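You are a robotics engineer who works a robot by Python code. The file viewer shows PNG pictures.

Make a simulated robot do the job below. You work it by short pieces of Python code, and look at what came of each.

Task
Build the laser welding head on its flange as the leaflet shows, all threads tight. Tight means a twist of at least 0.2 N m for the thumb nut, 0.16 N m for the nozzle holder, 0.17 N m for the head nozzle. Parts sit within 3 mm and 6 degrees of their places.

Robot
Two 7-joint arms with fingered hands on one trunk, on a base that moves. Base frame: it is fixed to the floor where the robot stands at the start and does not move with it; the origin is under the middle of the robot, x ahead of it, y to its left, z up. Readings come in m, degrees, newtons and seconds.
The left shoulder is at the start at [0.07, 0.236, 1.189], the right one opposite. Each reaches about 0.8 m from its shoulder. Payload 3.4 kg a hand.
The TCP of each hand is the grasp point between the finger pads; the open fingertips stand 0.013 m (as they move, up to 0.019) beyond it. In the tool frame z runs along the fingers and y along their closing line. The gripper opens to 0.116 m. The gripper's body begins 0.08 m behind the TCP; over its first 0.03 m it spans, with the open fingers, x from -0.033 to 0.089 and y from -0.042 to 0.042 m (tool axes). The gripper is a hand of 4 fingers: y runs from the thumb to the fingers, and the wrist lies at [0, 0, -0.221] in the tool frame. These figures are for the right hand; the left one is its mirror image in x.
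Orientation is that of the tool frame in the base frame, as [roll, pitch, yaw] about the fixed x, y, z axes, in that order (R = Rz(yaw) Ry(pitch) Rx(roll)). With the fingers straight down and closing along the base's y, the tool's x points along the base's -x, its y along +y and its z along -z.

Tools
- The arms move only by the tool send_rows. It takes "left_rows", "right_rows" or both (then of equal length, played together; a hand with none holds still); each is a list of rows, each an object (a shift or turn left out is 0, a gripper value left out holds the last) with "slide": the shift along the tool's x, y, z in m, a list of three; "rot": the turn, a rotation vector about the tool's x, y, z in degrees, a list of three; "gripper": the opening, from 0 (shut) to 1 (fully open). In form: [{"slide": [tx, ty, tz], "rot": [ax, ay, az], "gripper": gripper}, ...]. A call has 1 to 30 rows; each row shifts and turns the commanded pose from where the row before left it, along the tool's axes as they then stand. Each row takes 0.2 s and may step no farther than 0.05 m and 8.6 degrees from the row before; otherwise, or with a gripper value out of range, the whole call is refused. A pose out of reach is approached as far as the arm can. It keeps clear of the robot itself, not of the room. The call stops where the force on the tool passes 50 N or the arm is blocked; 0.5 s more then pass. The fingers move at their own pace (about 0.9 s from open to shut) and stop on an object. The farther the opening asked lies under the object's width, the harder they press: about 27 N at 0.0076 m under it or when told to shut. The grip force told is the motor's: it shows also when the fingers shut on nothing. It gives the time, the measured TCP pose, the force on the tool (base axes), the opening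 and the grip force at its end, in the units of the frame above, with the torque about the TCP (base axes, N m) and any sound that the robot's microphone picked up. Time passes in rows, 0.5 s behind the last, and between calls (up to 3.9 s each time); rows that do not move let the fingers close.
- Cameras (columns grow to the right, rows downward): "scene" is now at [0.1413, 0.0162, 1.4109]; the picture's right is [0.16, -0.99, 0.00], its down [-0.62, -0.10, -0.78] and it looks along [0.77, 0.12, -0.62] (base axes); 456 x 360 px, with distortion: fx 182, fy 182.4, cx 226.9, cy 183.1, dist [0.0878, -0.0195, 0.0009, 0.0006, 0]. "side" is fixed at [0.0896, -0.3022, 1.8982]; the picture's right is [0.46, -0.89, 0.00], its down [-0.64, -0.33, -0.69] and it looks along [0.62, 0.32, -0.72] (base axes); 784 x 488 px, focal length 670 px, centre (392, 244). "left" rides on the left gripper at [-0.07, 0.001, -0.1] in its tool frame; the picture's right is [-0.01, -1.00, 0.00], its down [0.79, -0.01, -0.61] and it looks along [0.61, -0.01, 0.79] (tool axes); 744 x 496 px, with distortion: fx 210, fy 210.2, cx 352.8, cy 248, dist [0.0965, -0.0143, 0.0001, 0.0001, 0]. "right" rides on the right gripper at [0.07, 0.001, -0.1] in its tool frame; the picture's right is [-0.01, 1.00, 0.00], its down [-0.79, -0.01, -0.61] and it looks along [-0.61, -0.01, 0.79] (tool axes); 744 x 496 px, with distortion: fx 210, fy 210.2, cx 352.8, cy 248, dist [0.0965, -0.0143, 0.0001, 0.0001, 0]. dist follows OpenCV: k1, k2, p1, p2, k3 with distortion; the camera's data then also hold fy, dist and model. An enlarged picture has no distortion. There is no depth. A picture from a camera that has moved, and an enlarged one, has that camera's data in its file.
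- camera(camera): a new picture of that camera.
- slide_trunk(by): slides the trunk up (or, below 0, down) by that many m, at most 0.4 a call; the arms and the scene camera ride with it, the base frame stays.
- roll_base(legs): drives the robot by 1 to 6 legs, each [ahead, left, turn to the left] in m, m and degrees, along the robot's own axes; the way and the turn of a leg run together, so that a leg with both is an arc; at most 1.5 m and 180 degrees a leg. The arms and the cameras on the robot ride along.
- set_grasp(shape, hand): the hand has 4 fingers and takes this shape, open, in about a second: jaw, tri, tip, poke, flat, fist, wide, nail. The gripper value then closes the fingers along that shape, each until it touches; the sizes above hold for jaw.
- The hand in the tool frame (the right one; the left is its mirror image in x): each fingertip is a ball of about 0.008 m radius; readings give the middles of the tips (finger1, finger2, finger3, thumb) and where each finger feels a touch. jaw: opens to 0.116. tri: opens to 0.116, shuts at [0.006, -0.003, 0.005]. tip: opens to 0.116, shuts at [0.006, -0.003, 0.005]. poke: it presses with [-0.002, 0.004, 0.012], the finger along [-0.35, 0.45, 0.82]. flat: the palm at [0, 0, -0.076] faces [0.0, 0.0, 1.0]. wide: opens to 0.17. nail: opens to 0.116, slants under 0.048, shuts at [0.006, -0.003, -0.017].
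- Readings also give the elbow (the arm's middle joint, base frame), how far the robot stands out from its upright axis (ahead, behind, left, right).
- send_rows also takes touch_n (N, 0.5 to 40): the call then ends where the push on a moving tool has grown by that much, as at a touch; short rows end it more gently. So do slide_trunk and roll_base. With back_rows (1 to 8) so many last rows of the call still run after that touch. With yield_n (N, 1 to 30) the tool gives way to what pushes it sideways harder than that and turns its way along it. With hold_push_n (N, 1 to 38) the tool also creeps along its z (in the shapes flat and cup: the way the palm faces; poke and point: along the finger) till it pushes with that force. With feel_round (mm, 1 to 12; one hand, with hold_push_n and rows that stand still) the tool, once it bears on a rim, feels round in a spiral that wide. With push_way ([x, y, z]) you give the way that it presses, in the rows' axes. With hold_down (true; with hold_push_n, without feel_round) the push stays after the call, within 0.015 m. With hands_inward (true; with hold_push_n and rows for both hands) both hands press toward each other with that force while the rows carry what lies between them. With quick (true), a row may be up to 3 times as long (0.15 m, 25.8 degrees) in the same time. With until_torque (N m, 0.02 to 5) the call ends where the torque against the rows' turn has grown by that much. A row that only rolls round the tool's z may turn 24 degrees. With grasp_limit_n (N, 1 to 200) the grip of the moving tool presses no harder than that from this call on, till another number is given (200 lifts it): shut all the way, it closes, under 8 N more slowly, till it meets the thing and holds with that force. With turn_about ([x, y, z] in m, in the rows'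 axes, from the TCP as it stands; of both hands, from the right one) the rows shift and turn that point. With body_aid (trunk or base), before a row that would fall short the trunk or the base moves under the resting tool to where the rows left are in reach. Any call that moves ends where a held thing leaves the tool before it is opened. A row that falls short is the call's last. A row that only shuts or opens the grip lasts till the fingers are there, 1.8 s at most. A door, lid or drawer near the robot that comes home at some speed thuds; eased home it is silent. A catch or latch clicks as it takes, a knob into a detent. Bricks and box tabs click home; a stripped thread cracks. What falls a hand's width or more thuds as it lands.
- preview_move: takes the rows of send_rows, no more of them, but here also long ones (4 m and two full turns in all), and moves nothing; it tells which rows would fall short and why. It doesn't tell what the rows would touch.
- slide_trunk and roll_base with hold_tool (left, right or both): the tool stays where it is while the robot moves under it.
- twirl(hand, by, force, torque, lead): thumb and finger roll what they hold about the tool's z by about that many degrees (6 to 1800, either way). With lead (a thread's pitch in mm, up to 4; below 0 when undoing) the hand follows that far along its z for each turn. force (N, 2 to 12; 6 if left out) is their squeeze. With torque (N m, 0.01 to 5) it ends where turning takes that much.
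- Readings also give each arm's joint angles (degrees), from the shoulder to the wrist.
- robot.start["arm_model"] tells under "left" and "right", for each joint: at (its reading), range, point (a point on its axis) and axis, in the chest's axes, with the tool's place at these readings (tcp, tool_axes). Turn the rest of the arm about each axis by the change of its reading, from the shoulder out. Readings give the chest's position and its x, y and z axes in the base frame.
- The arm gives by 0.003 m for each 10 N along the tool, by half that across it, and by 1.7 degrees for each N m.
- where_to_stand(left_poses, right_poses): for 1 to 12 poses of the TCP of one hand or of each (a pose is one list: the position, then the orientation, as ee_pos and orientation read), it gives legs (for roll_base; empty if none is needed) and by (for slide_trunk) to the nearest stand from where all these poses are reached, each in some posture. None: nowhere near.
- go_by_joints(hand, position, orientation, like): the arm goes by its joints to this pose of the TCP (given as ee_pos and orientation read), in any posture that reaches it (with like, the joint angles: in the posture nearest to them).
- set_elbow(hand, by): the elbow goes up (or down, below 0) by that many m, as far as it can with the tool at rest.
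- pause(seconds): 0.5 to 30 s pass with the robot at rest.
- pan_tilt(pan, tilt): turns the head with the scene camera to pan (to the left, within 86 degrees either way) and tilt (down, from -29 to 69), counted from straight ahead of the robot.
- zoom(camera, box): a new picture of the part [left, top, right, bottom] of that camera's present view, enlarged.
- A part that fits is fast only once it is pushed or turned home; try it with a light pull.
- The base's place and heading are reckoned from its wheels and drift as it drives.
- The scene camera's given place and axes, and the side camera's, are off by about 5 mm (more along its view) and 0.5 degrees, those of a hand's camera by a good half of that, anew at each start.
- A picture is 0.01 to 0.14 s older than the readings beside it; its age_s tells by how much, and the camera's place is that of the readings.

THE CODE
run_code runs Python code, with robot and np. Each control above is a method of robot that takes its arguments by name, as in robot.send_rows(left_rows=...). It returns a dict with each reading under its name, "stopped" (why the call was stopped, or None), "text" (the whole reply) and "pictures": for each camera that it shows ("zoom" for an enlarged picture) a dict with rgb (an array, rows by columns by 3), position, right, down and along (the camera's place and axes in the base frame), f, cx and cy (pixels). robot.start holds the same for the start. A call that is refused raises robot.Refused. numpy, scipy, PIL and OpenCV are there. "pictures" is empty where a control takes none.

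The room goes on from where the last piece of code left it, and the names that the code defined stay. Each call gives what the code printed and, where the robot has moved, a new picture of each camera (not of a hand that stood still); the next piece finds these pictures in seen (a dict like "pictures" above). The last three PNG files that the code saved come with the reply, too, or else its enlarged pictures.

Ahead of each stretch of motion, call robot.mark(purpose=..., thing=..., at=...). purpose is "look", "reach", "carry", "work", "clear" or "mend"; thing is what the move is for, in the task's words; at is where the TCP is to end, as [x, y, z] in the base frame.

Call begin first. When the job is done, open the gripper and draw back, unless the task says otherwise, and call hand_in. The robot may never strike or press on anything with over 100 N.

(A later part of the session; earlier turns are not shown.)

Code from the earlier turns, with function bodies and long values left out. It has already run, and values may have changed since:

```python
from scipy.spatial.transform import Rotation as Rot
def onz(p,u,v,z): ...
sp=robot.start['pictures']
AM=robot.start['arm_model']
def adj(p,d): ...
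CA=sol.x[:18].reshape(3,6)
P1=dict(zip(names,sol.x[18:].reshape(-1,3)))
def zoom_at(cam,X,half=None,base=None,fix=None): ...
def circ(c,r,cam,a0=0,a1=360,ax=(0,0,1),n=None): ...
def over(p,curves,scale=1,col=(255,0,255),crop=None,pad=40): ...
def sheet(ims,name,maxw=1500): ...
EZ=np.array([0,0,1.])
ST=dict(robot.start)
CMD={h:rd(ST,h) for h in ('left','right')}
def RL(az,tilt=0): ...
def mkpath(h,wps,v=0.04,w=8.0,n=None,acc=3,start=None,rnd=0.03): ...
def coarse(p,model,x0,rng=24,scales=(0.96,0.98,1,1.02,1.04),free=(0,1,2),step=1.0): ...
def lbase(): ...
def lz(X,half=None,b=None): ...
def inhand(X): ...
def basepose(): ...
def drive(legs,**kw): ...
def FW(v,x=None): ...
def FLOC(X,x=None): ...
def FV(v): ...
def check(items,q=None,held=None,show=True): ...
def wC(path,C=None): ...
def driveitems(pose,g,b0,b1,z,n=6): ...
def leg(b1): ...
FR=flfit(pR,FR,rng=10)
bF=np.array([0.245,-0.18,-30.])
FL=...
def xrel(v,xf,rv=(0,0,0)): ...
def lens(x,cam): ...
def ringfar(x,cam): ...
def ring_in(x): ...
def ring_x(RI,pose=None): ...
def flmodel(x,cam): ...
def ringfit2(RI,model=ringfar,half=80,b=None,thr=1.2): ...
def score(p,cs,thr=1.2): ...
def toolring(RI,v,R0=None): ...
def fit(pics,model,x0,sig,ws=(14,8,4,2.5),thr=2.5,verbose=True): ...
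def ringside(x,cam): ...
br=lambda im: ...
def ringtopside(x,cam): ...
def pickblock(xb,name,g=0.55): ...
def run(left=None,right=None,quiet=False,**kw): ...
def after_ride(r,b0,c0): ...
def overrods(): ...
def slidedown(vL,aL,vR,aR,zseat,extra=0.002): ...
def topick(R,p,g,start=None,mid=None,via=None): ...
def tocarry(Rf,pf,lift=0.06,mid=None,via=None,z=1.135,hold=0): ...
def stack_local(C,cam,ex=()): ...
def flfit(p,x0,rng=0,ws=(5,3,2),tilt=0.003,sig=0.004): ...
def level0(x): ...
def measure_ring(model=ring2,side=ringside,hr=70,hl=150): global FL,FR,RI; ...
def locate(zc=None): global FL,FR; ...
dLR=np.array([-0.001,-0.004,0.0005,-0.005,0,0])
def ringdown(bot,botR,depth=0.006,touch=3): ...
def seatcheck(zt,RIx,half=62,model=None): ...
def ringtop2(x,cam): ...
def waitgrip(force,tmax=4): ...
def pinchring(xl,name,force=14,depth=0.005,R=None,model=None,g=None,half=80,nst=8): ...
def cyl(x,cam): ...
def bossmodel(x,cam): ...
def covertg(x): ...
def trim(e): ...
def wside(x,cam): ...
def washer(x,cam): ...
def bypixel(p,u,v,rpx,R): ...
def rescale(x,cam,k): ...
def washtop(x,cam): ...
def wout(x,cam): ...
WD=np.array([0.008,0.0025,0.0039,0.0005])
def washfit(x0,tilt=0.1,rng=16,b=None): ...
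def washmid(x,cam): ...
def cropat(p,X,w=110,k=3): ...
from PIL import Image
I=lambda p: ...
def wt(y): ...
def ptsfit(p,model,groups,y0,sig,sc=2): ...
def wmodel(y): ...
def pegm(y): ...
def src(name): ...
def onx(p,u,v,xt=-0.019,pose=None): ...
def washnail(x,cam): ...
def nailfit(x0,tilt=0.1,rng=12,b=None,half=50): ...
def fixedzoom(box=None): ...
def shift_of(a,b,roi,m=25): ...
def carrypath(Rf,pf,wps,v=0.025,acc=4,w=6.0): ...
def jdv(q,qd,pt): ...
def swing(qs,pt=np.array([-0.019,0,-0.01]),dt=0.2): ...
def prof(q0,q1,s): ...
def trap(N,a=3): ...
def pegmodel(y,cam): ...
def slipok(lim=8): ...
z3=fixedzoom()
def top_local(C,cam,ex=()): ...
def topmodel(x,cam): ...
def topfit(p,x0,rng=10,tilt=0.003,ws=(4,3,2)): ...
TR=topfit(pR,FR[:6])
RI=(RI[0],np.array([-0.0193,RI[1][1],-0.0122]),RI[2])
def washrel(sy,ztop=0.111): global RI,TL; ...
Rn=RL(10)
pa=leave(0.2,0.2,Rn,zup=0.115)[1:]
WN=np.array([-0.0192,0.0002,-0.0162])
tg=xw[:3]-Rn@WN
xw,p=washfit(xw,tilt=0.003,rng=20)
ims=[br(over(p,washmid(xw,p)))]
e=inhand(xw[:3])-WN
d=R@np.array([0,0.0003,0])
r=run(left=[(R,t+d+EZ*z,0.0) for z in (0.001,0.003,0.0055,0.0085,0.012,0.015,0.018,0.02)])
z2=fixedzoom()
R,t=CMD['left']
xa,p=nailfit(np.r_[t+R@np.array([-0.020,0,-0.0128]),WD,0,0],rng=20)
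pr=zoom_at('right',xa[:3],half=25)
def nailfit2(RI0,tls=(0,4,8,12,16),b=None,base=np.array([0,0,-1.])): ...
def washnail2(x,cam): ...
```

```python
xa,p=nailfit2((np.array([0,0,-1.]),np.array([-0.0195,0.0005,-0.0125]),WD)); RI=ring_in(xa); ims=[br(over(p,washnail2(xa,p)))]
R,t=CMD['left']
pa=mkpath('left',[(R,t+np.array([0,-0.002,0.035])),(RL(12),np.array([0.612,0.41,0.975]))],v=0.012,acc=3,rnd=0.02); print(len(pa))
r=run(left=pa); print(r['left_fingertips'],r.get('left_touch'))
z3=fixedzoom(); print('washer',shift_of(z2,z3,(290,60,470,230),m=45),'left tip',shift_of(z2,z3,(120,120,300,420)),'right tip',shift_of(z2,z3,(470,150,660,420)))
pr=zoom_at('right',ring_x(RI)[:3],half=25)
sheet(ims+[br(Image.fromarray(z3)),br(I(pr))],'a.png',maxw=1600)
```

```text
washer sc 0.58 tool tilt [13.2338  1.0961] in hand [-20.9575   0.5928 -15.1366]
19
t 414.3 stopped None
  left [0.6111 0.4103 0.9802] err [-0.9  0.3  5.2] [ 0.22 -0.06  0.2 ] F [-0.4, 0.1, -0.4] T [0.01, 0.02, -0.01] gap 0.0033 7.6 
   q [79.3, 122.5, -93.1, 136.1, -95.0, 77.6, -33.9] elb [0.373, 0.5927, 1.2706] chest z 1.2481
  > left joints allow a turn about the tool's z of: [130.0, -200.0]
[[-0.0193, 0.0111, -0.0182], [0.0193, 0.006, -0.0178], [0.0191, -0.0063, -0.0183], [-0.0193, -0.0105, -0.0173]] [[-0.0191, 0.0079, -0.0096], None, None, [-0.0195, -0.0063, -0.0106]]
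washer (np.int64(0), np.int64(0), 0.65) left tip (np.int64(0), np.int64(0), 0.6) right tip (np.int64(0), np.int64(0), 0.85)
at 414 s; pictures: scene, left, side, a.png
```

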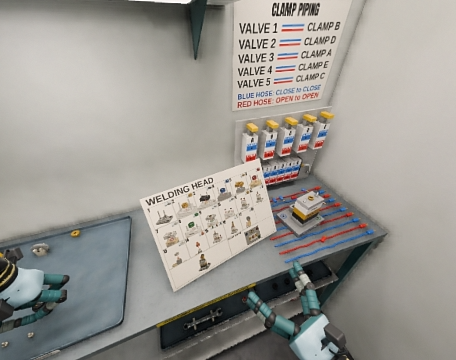

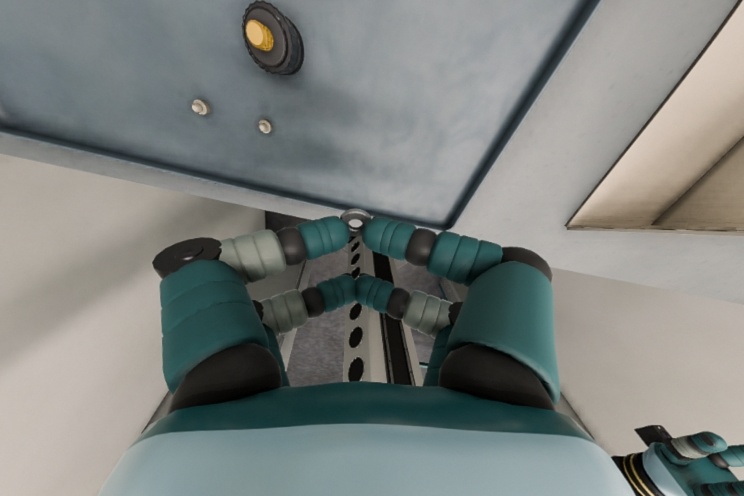

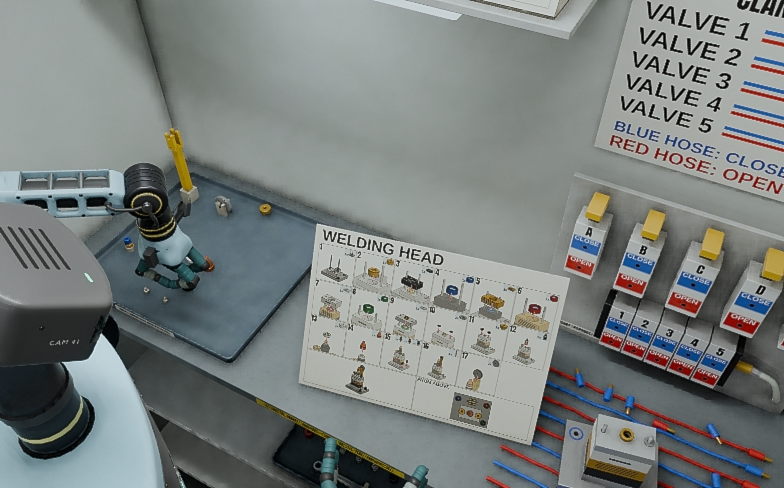

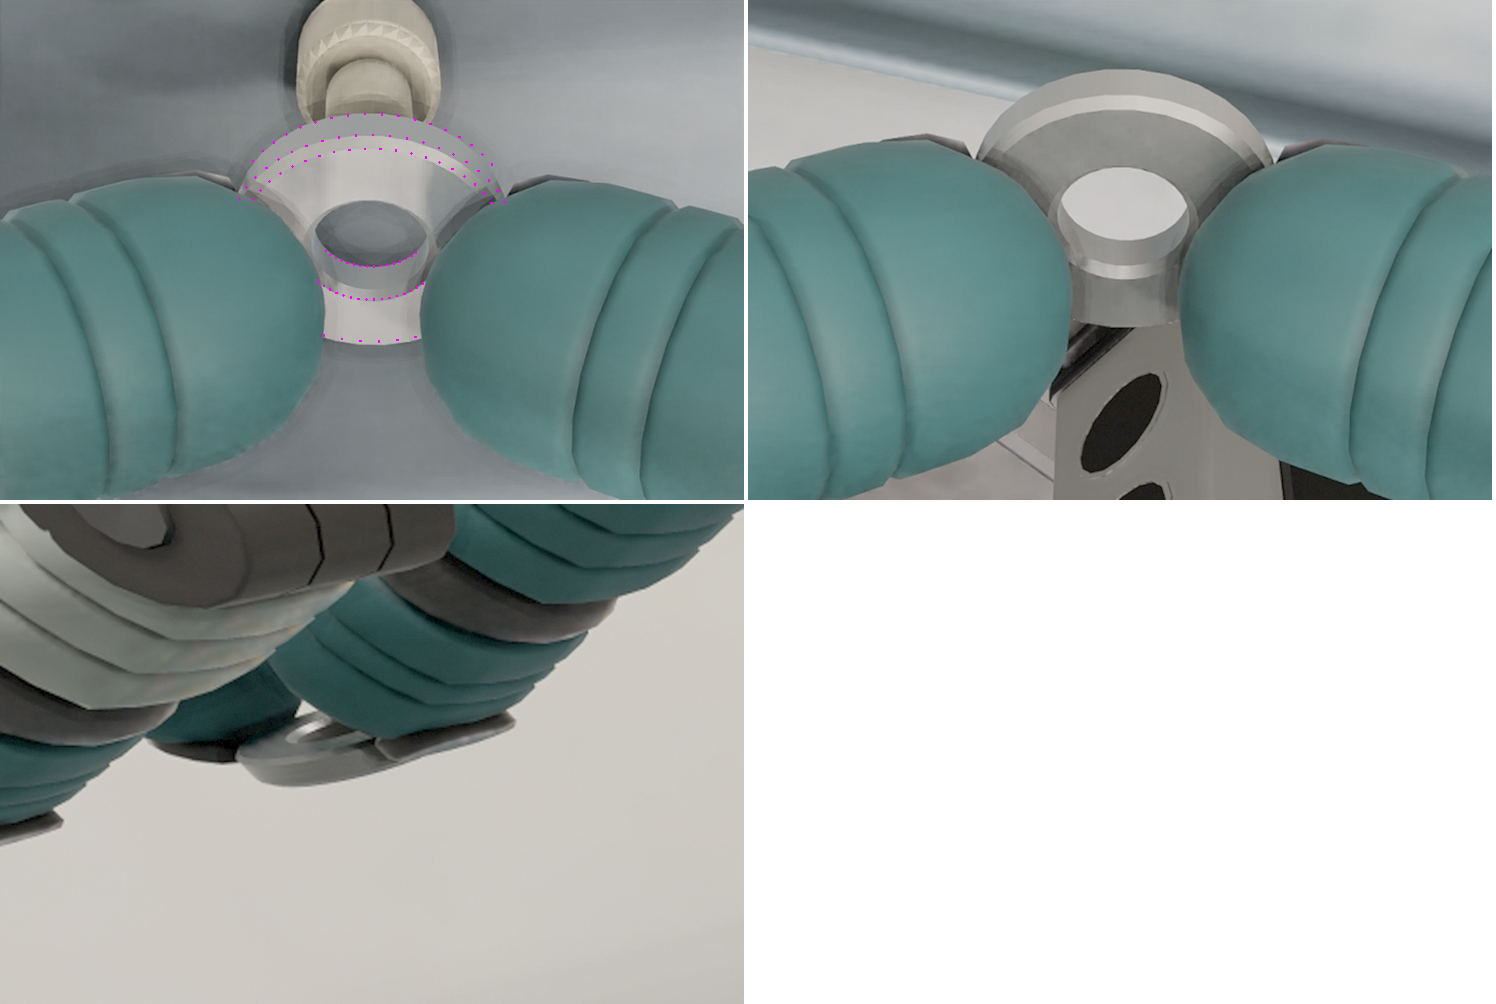

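```python
xa=rescale(ring_x(RI),lbase(),1.018); xa[3:7]=WD; RI=ring_in(xa); print(RI)
Rw,tw=toolring(RI,[0,0.033,0.111+0.05],RL(30))
pc=carrypath(Rw,tw+np.array([-0.008,0.0,0.005]),[[0.60,0.29,1.05],[0.60,0.15,1.07]],v=0.0115,acc=3); print(len(pc))
q=check([(a,b_,1.0,c) for a,b_,_,c in wC(pc)]); q=check(driveitems(pc[-1][:2],1.0,basepose(),bF,1.25),q)
def slipok(lim=8):
    z=fixedzoom(); s=shift_of(z3,z,(290,60,470,230),m=45); print('slip',s,ST.get('left_touch')); return abs(s[1])<=lim and abs(s[0])<30,br(Image.fromarray(z))
r=run(left=pc[:22],quiet=True); ok,im=slipok(); ims=[im]
if ok and not r['stopped']:
    r=run(left=pc[22:],quiet=True); ok,im=slipok(12); ims.append(im)
    if ok and not r['stopped']:
        r=drive([leg(bF)],touch_n=15); ok,im=slipok()
        pR=zoom_at('right',FW([0,0,0.047],FR),half=90); FR=flfit(pR,FR,rng=30)
        b=lbase(); x0=level0(FR[:6]+dLR); pL=lz(FW([0,0,0.1],x0),half=130,b=b); TL=topfit(pL,x0,rng=24)
        ims=[im,over(pL,topmodel(TL,pL)),over(pR,flmodel(FR,pR))]
sheet(ims,'a.png',maxw=1600)
```

```text
(array([ 0.225 ,  0.0186, -0.9742]), array([-0.02  ,  0.0006, -0.0136]), array([0.008 , 0.0025, 0.0039, 0.0005]))
45
n 45 ik err 0.0 dq 3 qmin [ 79.  29. -94.  94. -95.  77. -34.] qmax [ 88. 121. -80. 139. -79.  94.  35.] end [ 87.  29. -84.  94. -81.  88.  35.] 
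   {}
n 6 ik err 0.0 dq 1 qmin [ 86.  29. -84.  94. -81.  88.  35.] qmax [ 86.  29. -84.  94. -81.  88.  35.] end [ 86.  29. -84.  94. -81.  88.  35.] 
   {'hand-stack': (0.025, 5)}
slip (np.int64(1), np.int64(0), 0.41) [[-0.0193, 0.0088, -0.0099], None, None, [-0.0189, -0.0068, -0.0095]]
slip (np.int64(1), np.int64(-1), 0.63) [[-0.0189, 0.0078, -0.0099], None, None, [-0.0188, -0.0065, -0.0105]]
t 432.4 stopped None
  left [ 0.6523 -0.3714  1.0498] err [0. 0. 0.] [0.02 0.36 0.16] F [0.7, 0.0, 0.0] T [0.0, -0.02, 0.03] gap 0.0033 8.0 
   q [87.7, 28.4, -83.9, 94.1, -80.2, 88.4, 35.8] elb [0.6944, -0.0441, 1.2419] chest z 1.2475
  base [0.2468, -0.182, -29.8] out [0.529, 0.263, 0.405, 0.464] [0.2475, -0.1813, 1.2475] -29.74
slip (np.int64(1), np.int64(0), 0.64) [[-0.0192, 0.0076, -0.0093], None, None, [-0.0188, -0.0074, -0.009]]
  flange [ 688.522  -382.5591  890.3955] [11.1206  0.0796 -0.247 ] top [0.3103 0.0378] sc 0.78
  fit: inl 155/184 med 0.17 px
  top [ 687.4824 -386.204   890.6534] [10.933  -0.2321 -0.3595]
at 432 s; pictures: scene, right, left, side, a.png
```

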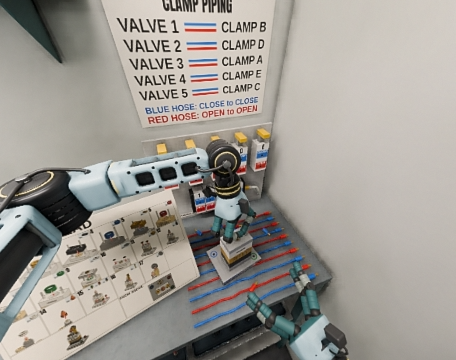

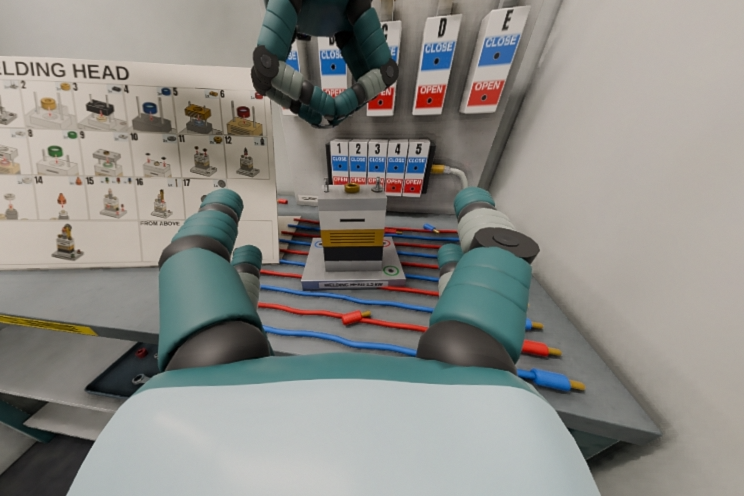

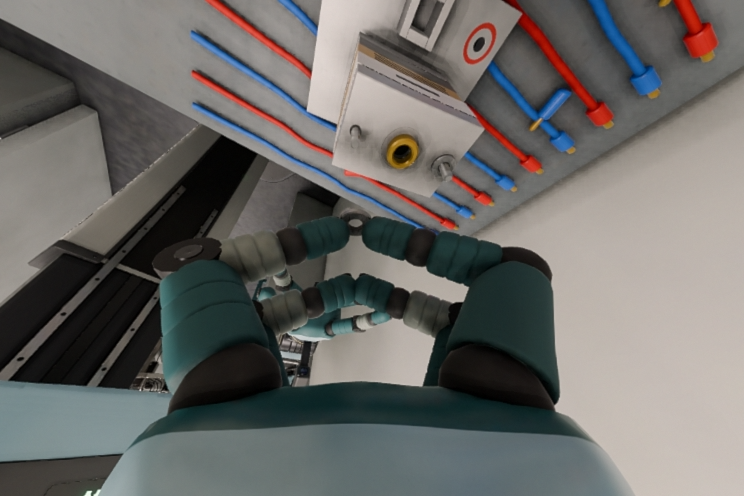

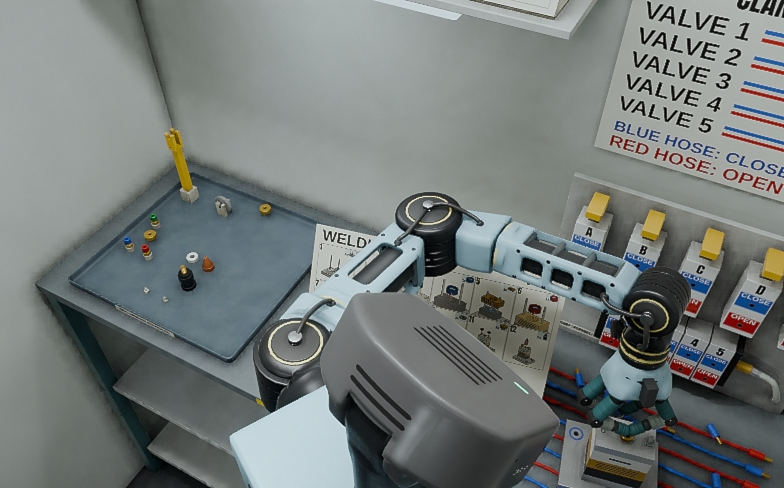

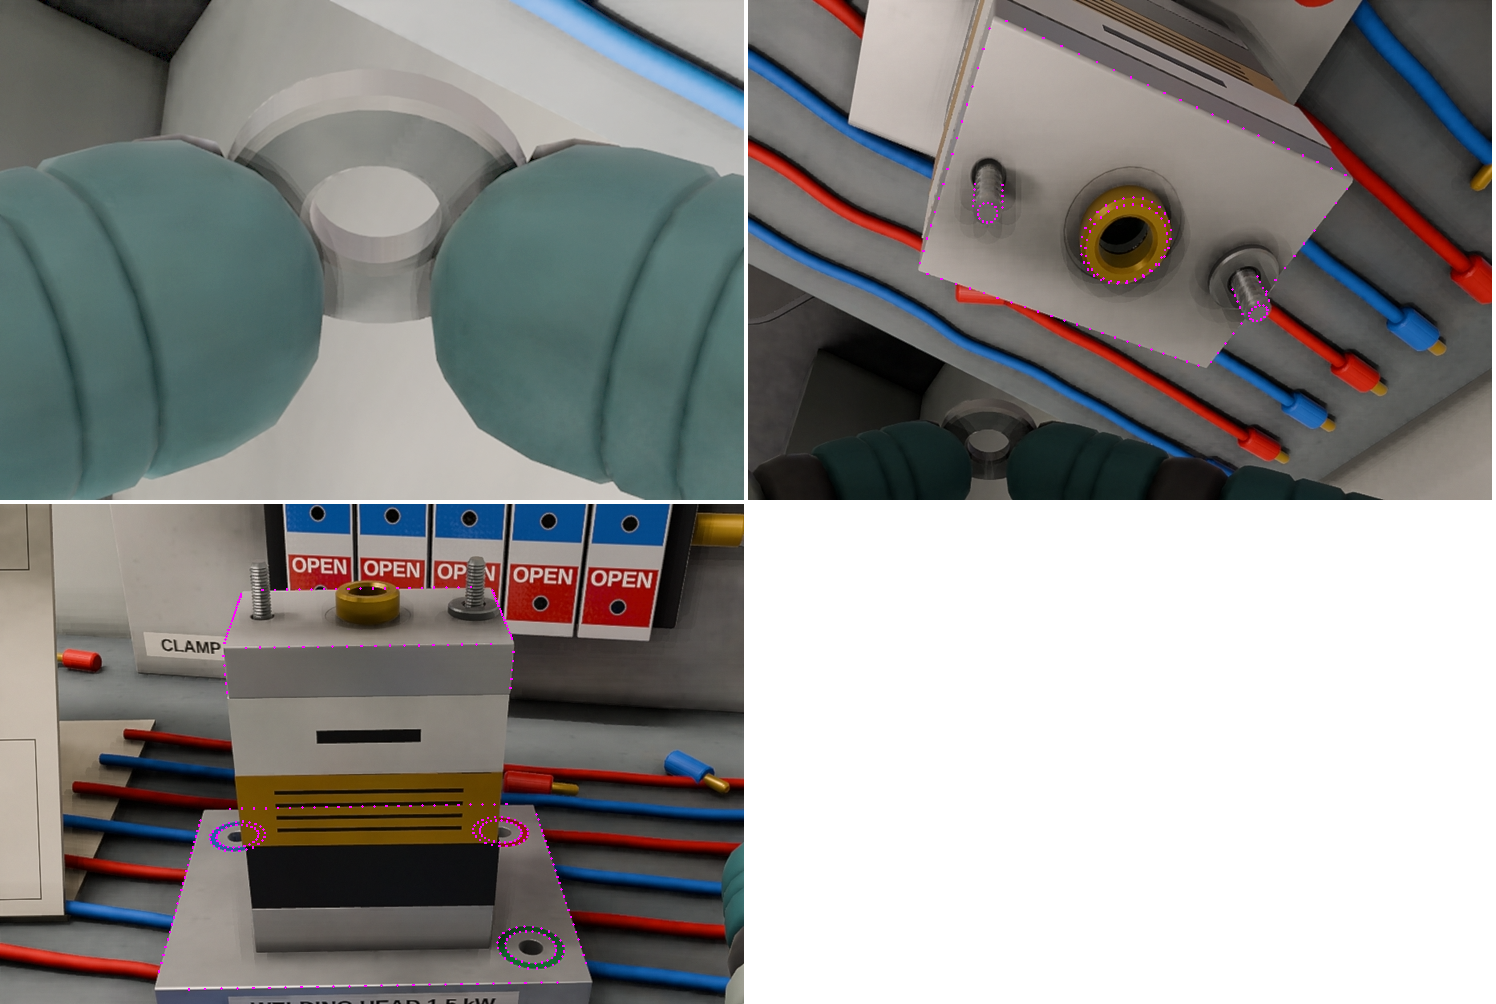

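```python
FL[:4]=TL[:4]; FL[4:]=0
xa,p=nailfit2(RI,tls=(12,15,18)); xa=rescale(xa,p,1.018); xa[3:7]=WD; RI=ring_in(xa)
R,tg=toolring(RI,FLOC(FW([0,0.033,0.1168],TL)))
robot.mark(purpose='carry',thing='second washer (step 10)',at=[float(a) for a in tg-EZ*0.009])
r=run(left=mkpath('left',[(R,tg+EZ*0.012),(R,tg)],v=0.008,rnd=0.01)); print(r.get('left_touch'))
def washside(x,cam):
    c=x[:3];R,h,ri,ch=x[3:7]; ax=np.array([x[7],x[8],1.])/np.linalg.norm([x[7],x[8],1.])
    return [circ(c-ax*(h-0.0003),R,cam,-60,60,ax),circ(c-ax*ch,R,cam,-55,55,ax)]
def washrel(sy,ztop=0.111):
    global TL,TR
    b=lbase(); pL=lz(FW([0.008,sy*0.008,0.098],TL),half=150,b=b); TL=topfit(pL,level0(TL),rng=10)
    xa,p=nailfit2(RI,tls=(12,15,18),b=b); v=FLOC(xa[:3],TL)-np.array([0,sy*0.033,ztop]); o=FLOC(p['position'],TL); d=FLOC(xa[:3],TL)-o; print('washer top - rod top',v*1000,'ray',d/d[2])
    pR=zoom_at('right',FW([0,sy*0.01,0.10],FR),half=45); TR=topfit(pR,FR[:6])
    pr=zoom_at('right',FW([0,sy*0.033,0.112],TR),half=20)
    x=np.r_[xrel(v+np.array([0,sy*0.033,ztop]),TR)[:3],xa[3:]]
    return xa,v,x,pr,[over(pL,topmodel(TL,pL)),br(over(p,washnail2(xa,p)+topmodel(TL,p))),br(over(pr,washside(x,pr)+topmodel(TR,pr)))]
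xa,v,x,pr,ims=washrel(1)
sheet(ims,'a.png',maxw=1600)
```

```text
washer sc 0.53 tool tilt [12.1947  0.3379] in hand [-19.6964   0.716  -13.0081]
t 434.7 stopped None
  left [ 0.664  -0.3655  1.0016] err [ 0.4 -0.7  1.4] [0.11 0.31 0.01] F [-0.3, -0.1, -1.1] T [0.0, -0.03, -0.02] gap 0.0033 8.3 
   q [83.4, 30.0, -86.9, 94.1, -85.1, 83.7, 33.2] elb [0.6944, -0.0344, 1.219] chest z 1.2475
  > left joints allow a turn about the tool's z of: [200.0, -140.0]
[[-0.0186, 0.0085, -0.0102], None, None, [-0.0197, -0.0072, -0.0097]]
  fit: inl 99/184 med 0.26 px
  top [ 686.3552 -385.0569  890.429 ] [10.9073 -0.0191  0.0153]
  washer sc 0.57 tool tilt [13.3221  2.2688] in hand [-19.0377   0.5285 -11.5796]
washer top - rod top [ 1.1813 -1.4302  6.0925] ray [0.8888 0.3275 1.    ]
  fit: inl 125/184 med 0.63 px
  top [ 688.1234 -382.8241  890.6524] [10.9702  0.1075 -0.1952]
at 435 s; pictures: scene, left, side, a.png
```

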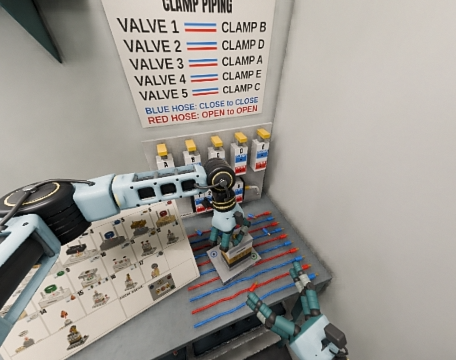

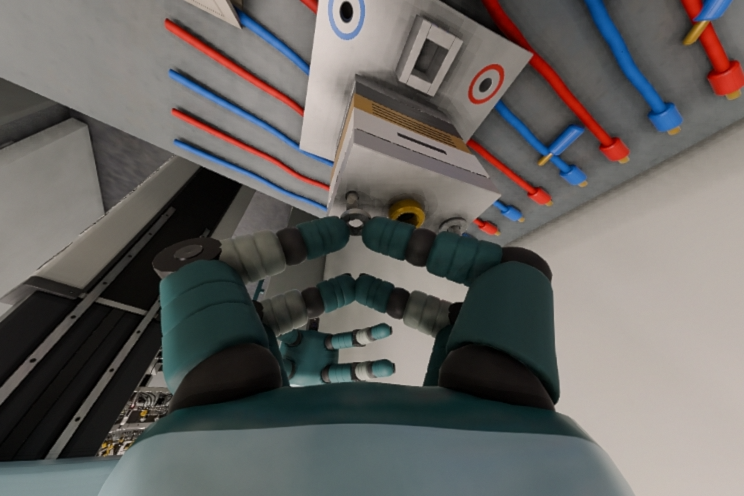

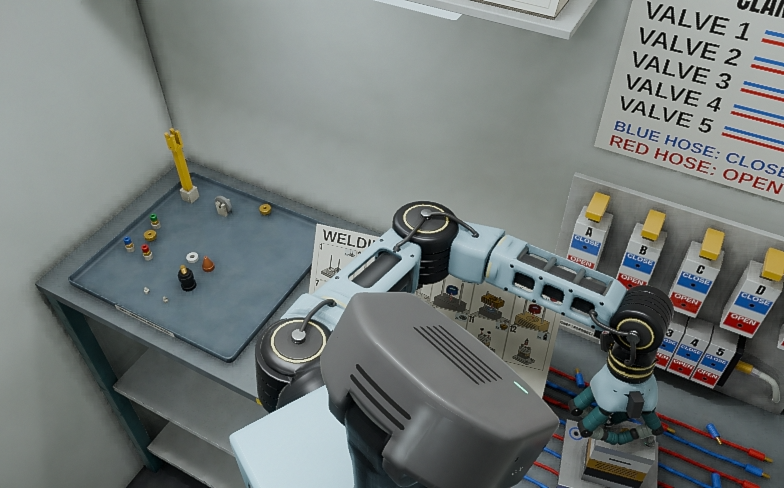

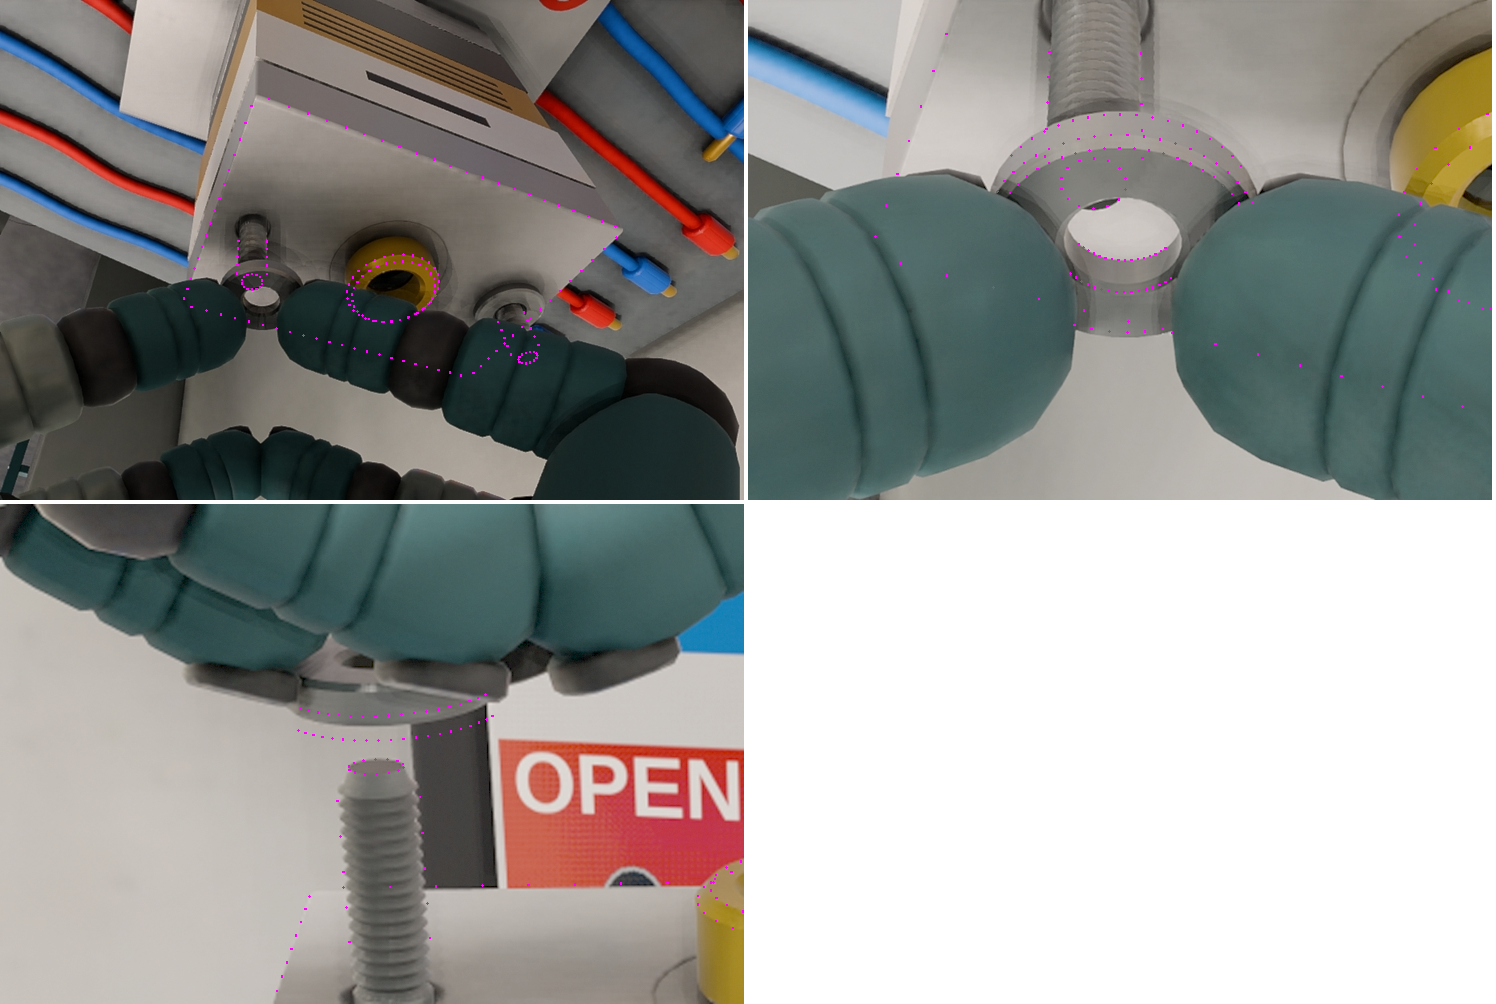

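```python
R,t=CMD['left']; d=FV([-0.0017,0.0010,-0.003])
r=run(left=mkpath('left',[(R,t+d)],n=3),quiet=True)
xa,v,x,pr,ims=washrel(1)
sheet(ims[1:],'a.png',maxw=1600)
```

```text
fit: inl 88/184 med 0.19 px
  top [ 687.3156 -385.4255  890.8369] [10.8967 -0.0077 -0.1003]
  washer sc 0.54 tool tilt [14.6839  0.1881] in hand [-21.2271   0.4721 -15.321 ]
washer top - rod top [1.6347 1.0283 5.8651] ray [0.893  0.3306 1.    ]
  fit: inl 127/184 med 0.38 px
  top [ 689.6037 -382.285   890.1495] [10.9053  0.1597 -0.0263]
at 436 s; pictures: scene, left, side, a.png
```

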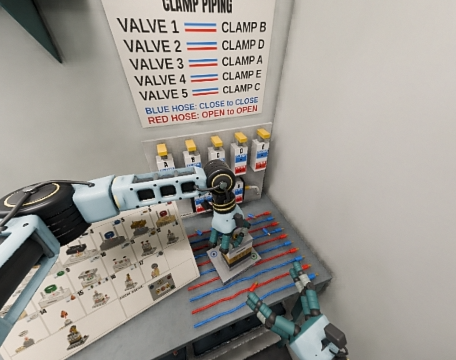

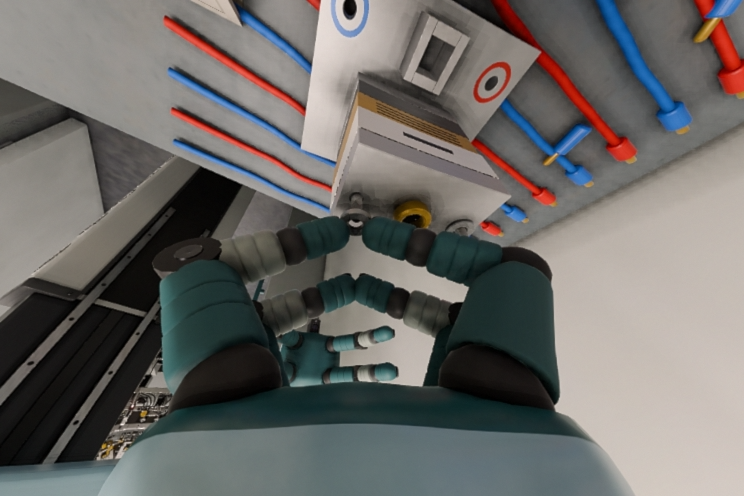

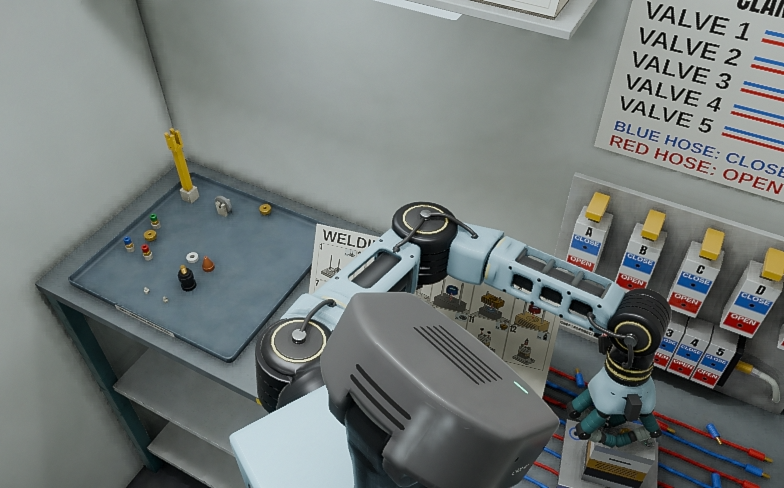

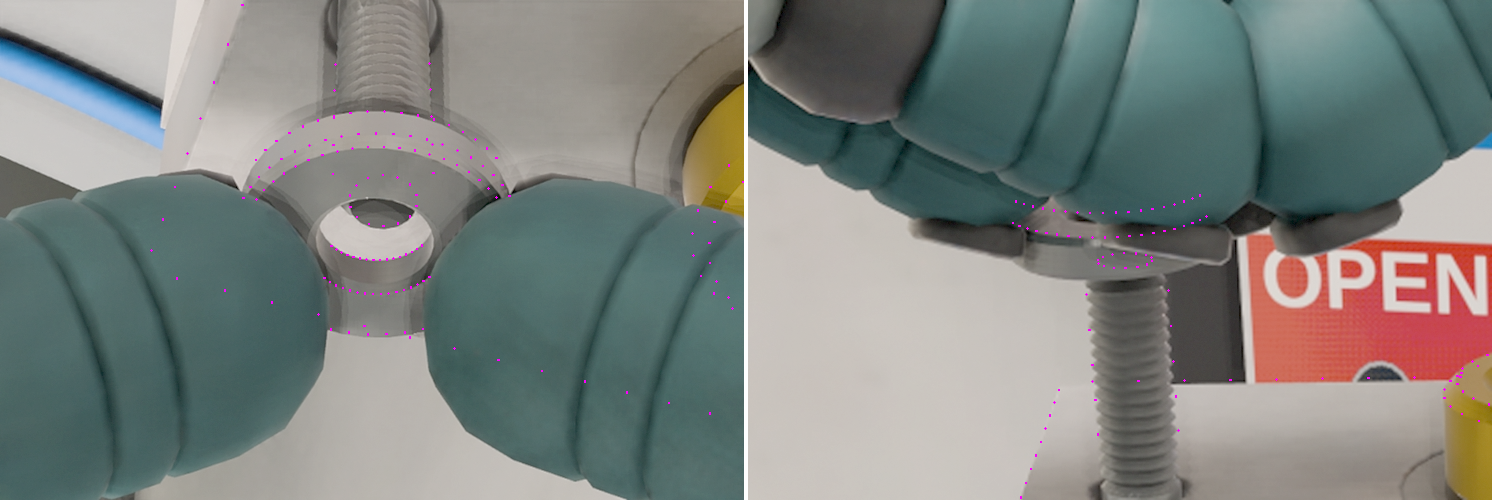

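```python
R,t=CMD['left']; d=FV([0.0003,-0.0002,0])
r=run(left=[(R,t+d-EZ*z,0.0) for z in (0.0003,0.001,0.002,0.003,0.004,0.005,0.0058)],touch_n=3); print(r.get('left_touch'))
p=lz(ring_x(RI)[:3],half=40); pr=zoom_at('right',FW([0,0.033,0.108],TR),half=20)
sheet([br(I(p)),br(I(pr))],'a.png',maxw=1600)
```

```text
t 438.2 stopped None
  left [ 0.6611 -0.3638  0.9926] err [-0.9  0.4  1.2] [0.11 0.31 0.01] F [-1.1, -1.6, 1.1] T [0.0, -0.04, -0.02] gap 0.0033 8.0 
   q [82.5, 30.3, -87.4, 94.8, -85.9, 82.7, 33.3] elb [0.6916, -0.0364, 1.22] chest z 1.2475
  > left joints allow a turn about the tool's z of: [200.0, -140.0]
[[-0.0194, 0.0083, -0.0098], None, None, [-0.019, -0.0069, -0.0099]]
at 438 s; pictures: scene, left, side, a.png
```

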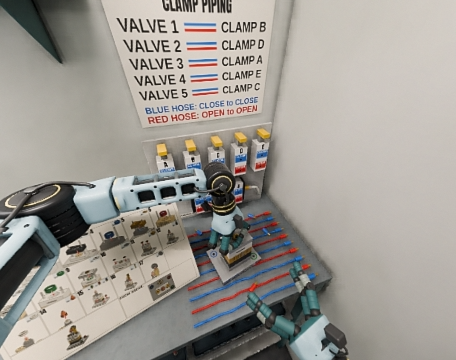

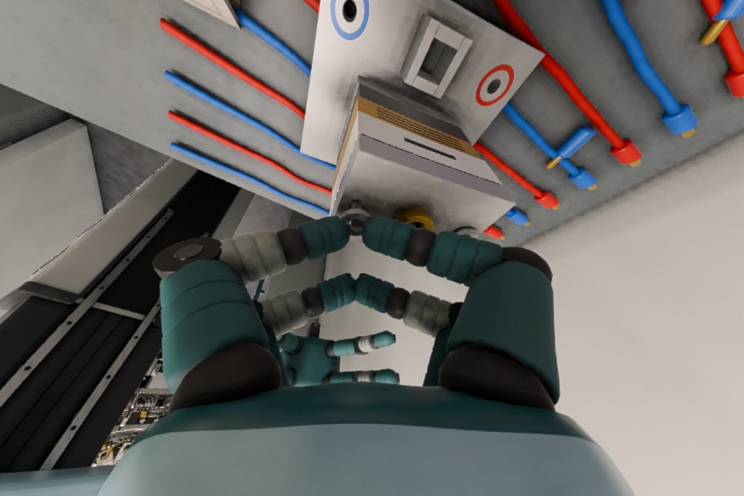

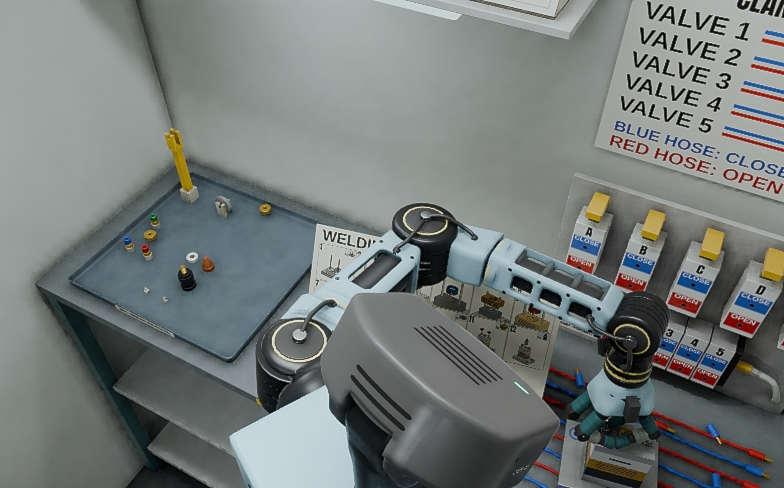

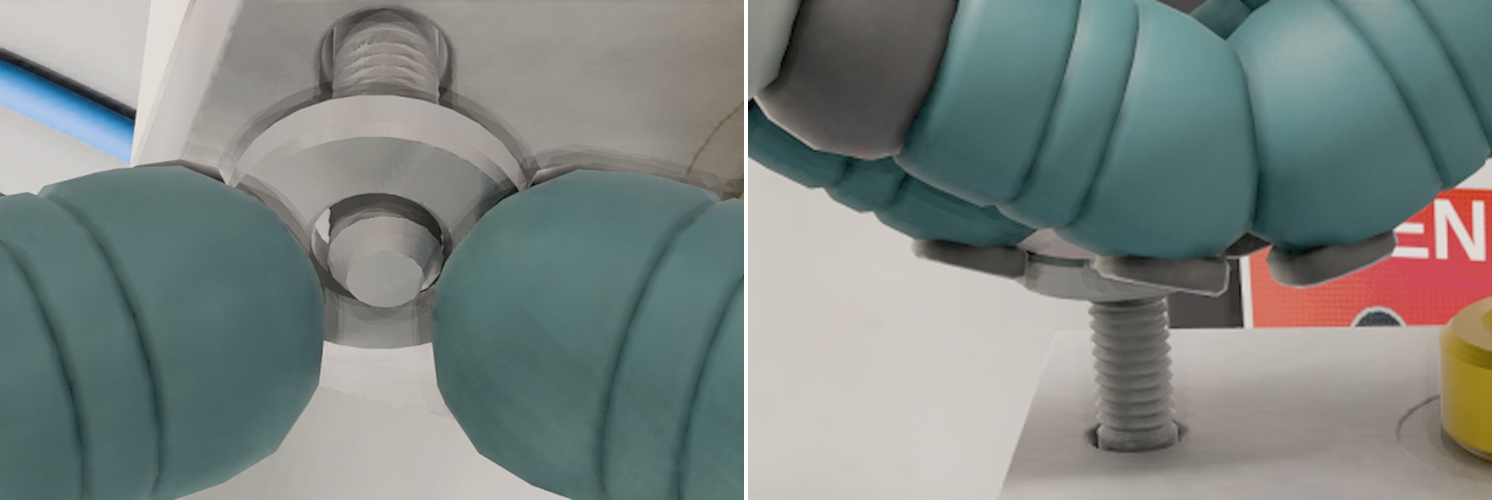

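```python
R,t=CMD['left']
robot.mark(purpose='clear',thing='second washer (step 10)',at=[0.635,-0.28,1.105])
r=run(left=[(R,t,0.1),(R,t,0.17),(R,t+EZ*0.002,0.19)],quiet=True)
p=lz(FW([0,0.033,0.10],TL),half=45); pr=zoom_at('right',FW([0,0.0,0.10],TR),half=45)
print(r['left_fingertips'],r.get('left_touch'))
print({k:np.round(v,4) for k,v in P1.items()})
s1=zoom_at('side',np.array([0.93,0.5,0.86]),half=60,base=adj(sp['side'],CA[2]),fix=CA[2]); s2=zoom_at('side',np.array([0.75,0.64,0.87]),half=45,base=adj(sp['side'],CA[2]),fix=CA[2])
sheet([br(I(p)),br(I(pr)),I(s1),I(s2)],'a.png',maxw=1600)
```

```text
[[-0.0187, 0.0193, -0.0167], [0.0189, 0.0188, -0.0174], [0.0187, -0.0185, -0.0168], [-0.0192, -0.0189, -0.0171]] None
{'goldring': array([0.6447, 0.3369, 0.8696]), 'green': array([0.5963, 0.4025, 0.8684]), 'red': array([0.6585, 0.4287, 0.8683]), 'blue': array([0.8199, 0.5882, 0.8683]), 'nozzletip': array([0.7484, 0.4792, 0.8869]), 'holdertip': array([0.6891, 0.4829, 0.9123]), 'ceramic': array([0.7527, 0.5239, 0.8619]), 'wash1': array([0.6383, 0.5503, 0.8627]), 'wash2': array([0.6372, 0.4998, 0.8627]), 'nut1': array([0.759 , 0.6443, 0.8687]), 'nut2': array([0.9426, 0.4685, 0.8687]), 'fitb': array([0.715 , 0.6629, 0.8866]), 'fitr': array([0.7137, 0.6125, 0.8866]), 'fitg': array([0.7945, 0.661 , 0.8866]), 'coverboss': array([0.656 , 0.6232, 0.876 ]), 'coverh1': array([0.6505, 0.6569, 0.8682]), 'coverh2': array([0.6632, 0.5926, 0.8678]), 'goldh1': array([0.809 , 0.4908, 0.878 ]), 'goldh2': array([0.8751, 0.4842, 0.8775]), 'whiteh1': array([0.7532, 0.3919, 0.8781]), 'whiteh2': array([0.7677, 0.3272, 0.8772]), 'blackh1': array([0.9153, 0.4098, 0.8757]), 'blackh2': array([0.9052, 0.3446, 0.8753]), 'armtop': array([0.9012, 0.6504, 1.0419]), 'rodLtop': array([ 0.6739, -0.3511,  0.9979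]), 'rodRtop': array([ 0.686 , -0.4161,  0.9981]), 'rodRbase': array([ 0.6866, -0.4169,  0.8864]), 'rodLbase': array([ 0.6737, -0.3514,  0.8876]), 'pblue': array([ 0.7214, -0.3183,  0.8665]), 'pred': array([ 0.7425, -0.4313,  0.8665]), 'pgreen': array([ 0.6653, -0.4454,  0.8666]), 'cFR': array([ 0.65  , -0.4663,  0.8665]), 'cBR': array([ 0.7679, -0.4443,  0.8665]), 'cBL': array([ 0.7403, -0.2966,  0.8665]), 'cFL': array([ 0.6229, -0.3188,  0.8664]), 'bFL': array([ 0.6462, -0.3479,  0.8866]), 'bFR': array([ 0.6619, -0.4302,  0.8866]), 'bBL': array([ 0.699 , -0.3378,  0.8863]), 'sBL': array([ 0.7432, -0.3588,  0.8918]), 'sBR': array([ 0.7472, -0.3857,  0.8942]), 'sFL': array([ 0.7164, -0.3634,  0.8913]), 'sFR': array([ 0.7213, -0.391 ,  0.892 ]), 'leafTL': array([0.7461, 0.1853, 1.1143])}
at 440 s; pictures: scene, left, side, a.png
```

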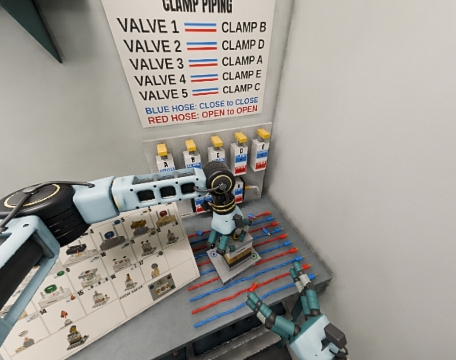

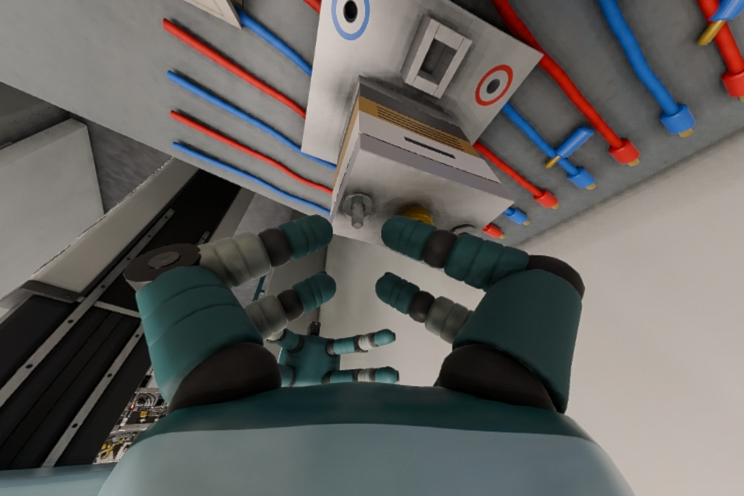

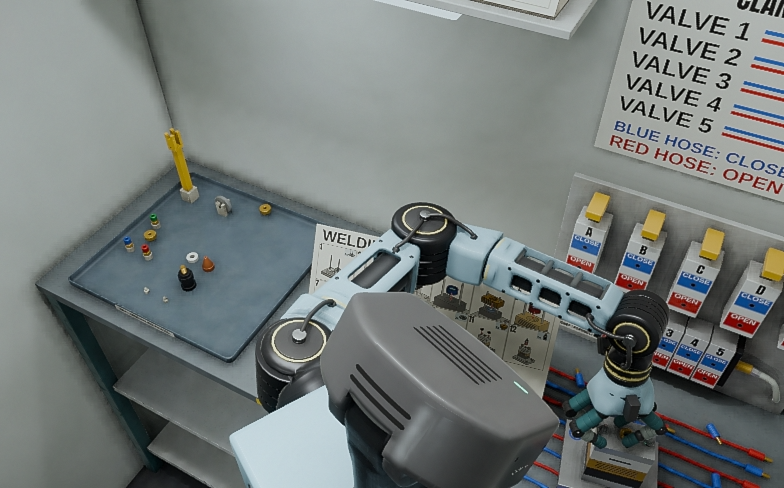

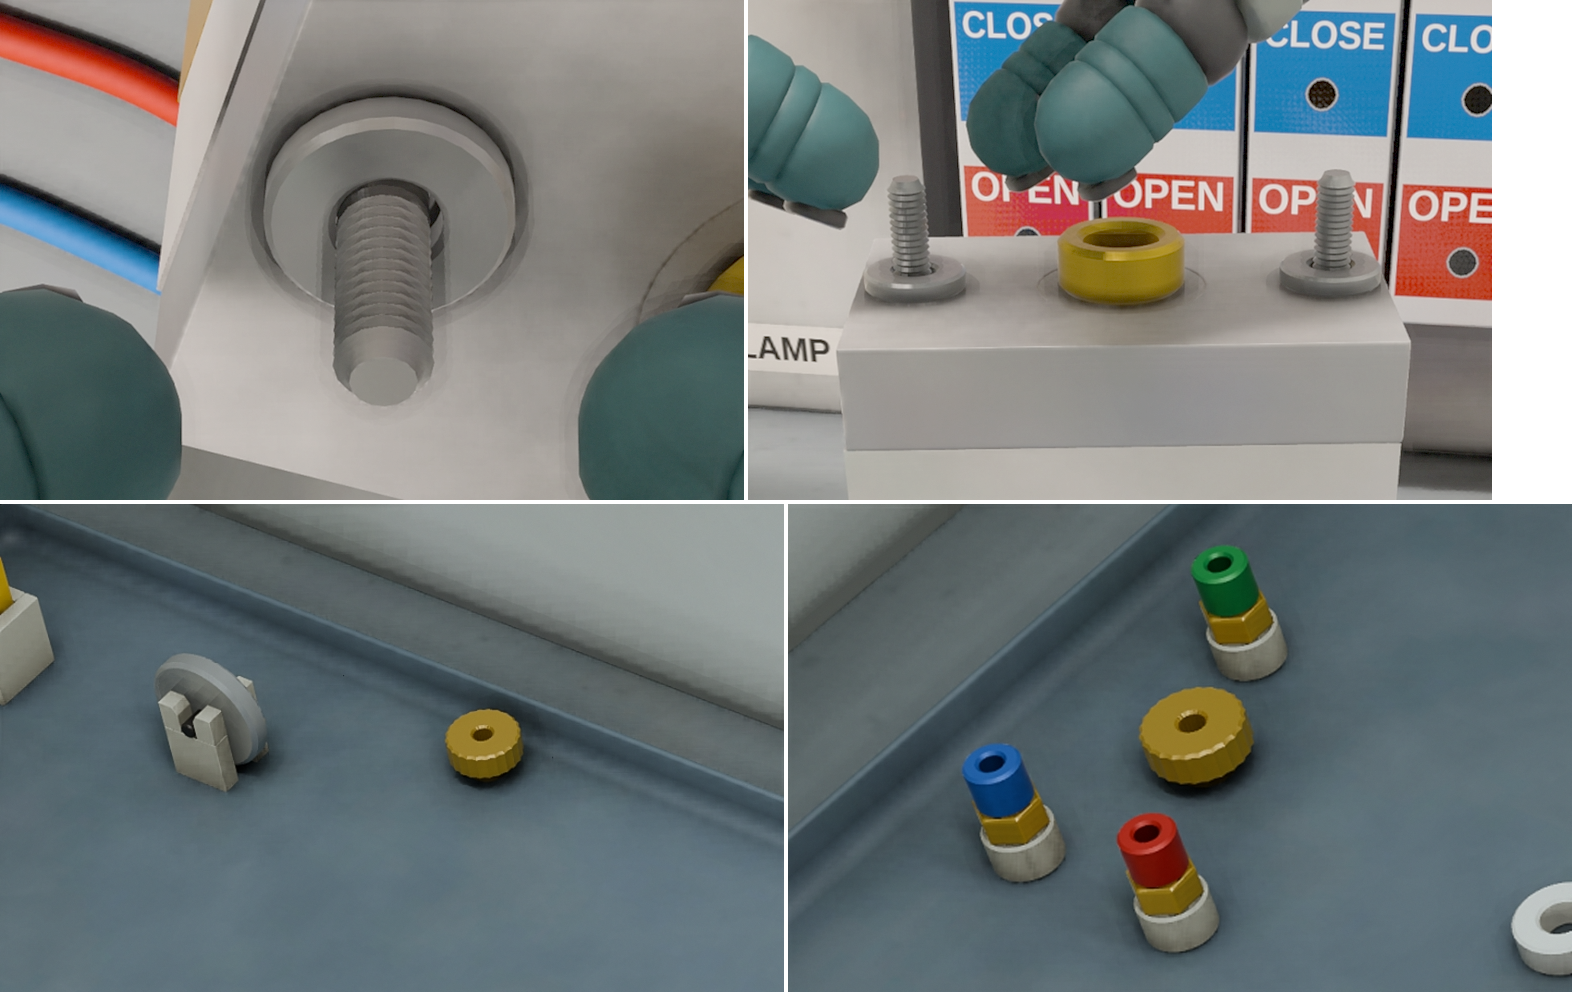

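```python
for uv in ((240,8),(400,70),(600,158),(780,235)): print('wall foot',onz(s1,*uv,0.851))
for uv in ((200,66),(400,150),(600,238),(780,295+0)): print('rim top',onz(s1,*uv,0.862))
print('nut2',onz(s1,483,231,0.869))
for n,uv in (('nut1',(1191-788,721-504)),): print(n,onz(s2,*uv,0.869))
for n,uv in (('g',(1219-788,563-504)),('b',(992-788,762-504)),('r',(1147-788,832-504))): print(n,onz(s2,*uv,0.887))
for uv in ((0,150),(150,20)): print('left wall foot',onz(s2,*uv,0.851))
src('RL'); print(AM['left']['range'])
sheet([I(s1).resize((1568,976))],'a.png',maxw=1600)
```

```text
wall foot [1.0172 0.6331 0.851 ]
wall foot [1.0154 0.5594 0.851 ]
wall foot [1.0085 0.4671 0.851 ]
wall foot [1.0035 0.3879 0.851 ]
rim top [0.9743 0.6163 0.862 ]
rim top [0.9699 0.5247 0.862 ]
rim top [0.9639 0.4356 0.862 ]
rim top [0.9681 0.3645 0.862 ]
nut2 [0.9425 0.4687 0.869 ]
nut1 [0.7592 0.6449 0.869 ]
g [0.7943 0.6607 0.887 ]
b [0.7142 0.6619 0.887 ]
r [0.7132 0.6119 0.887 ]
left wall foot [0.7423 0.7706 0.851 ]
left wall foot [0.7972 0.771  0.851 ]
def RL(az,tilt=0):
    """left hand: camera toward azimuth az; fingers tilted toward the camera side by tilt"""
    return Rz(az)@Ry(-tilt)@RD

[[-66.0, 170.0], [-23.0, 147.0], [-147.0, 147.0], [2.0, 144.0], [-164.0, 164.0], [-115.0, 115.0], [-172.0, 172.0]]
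at 440 s; pictures: a.png
```

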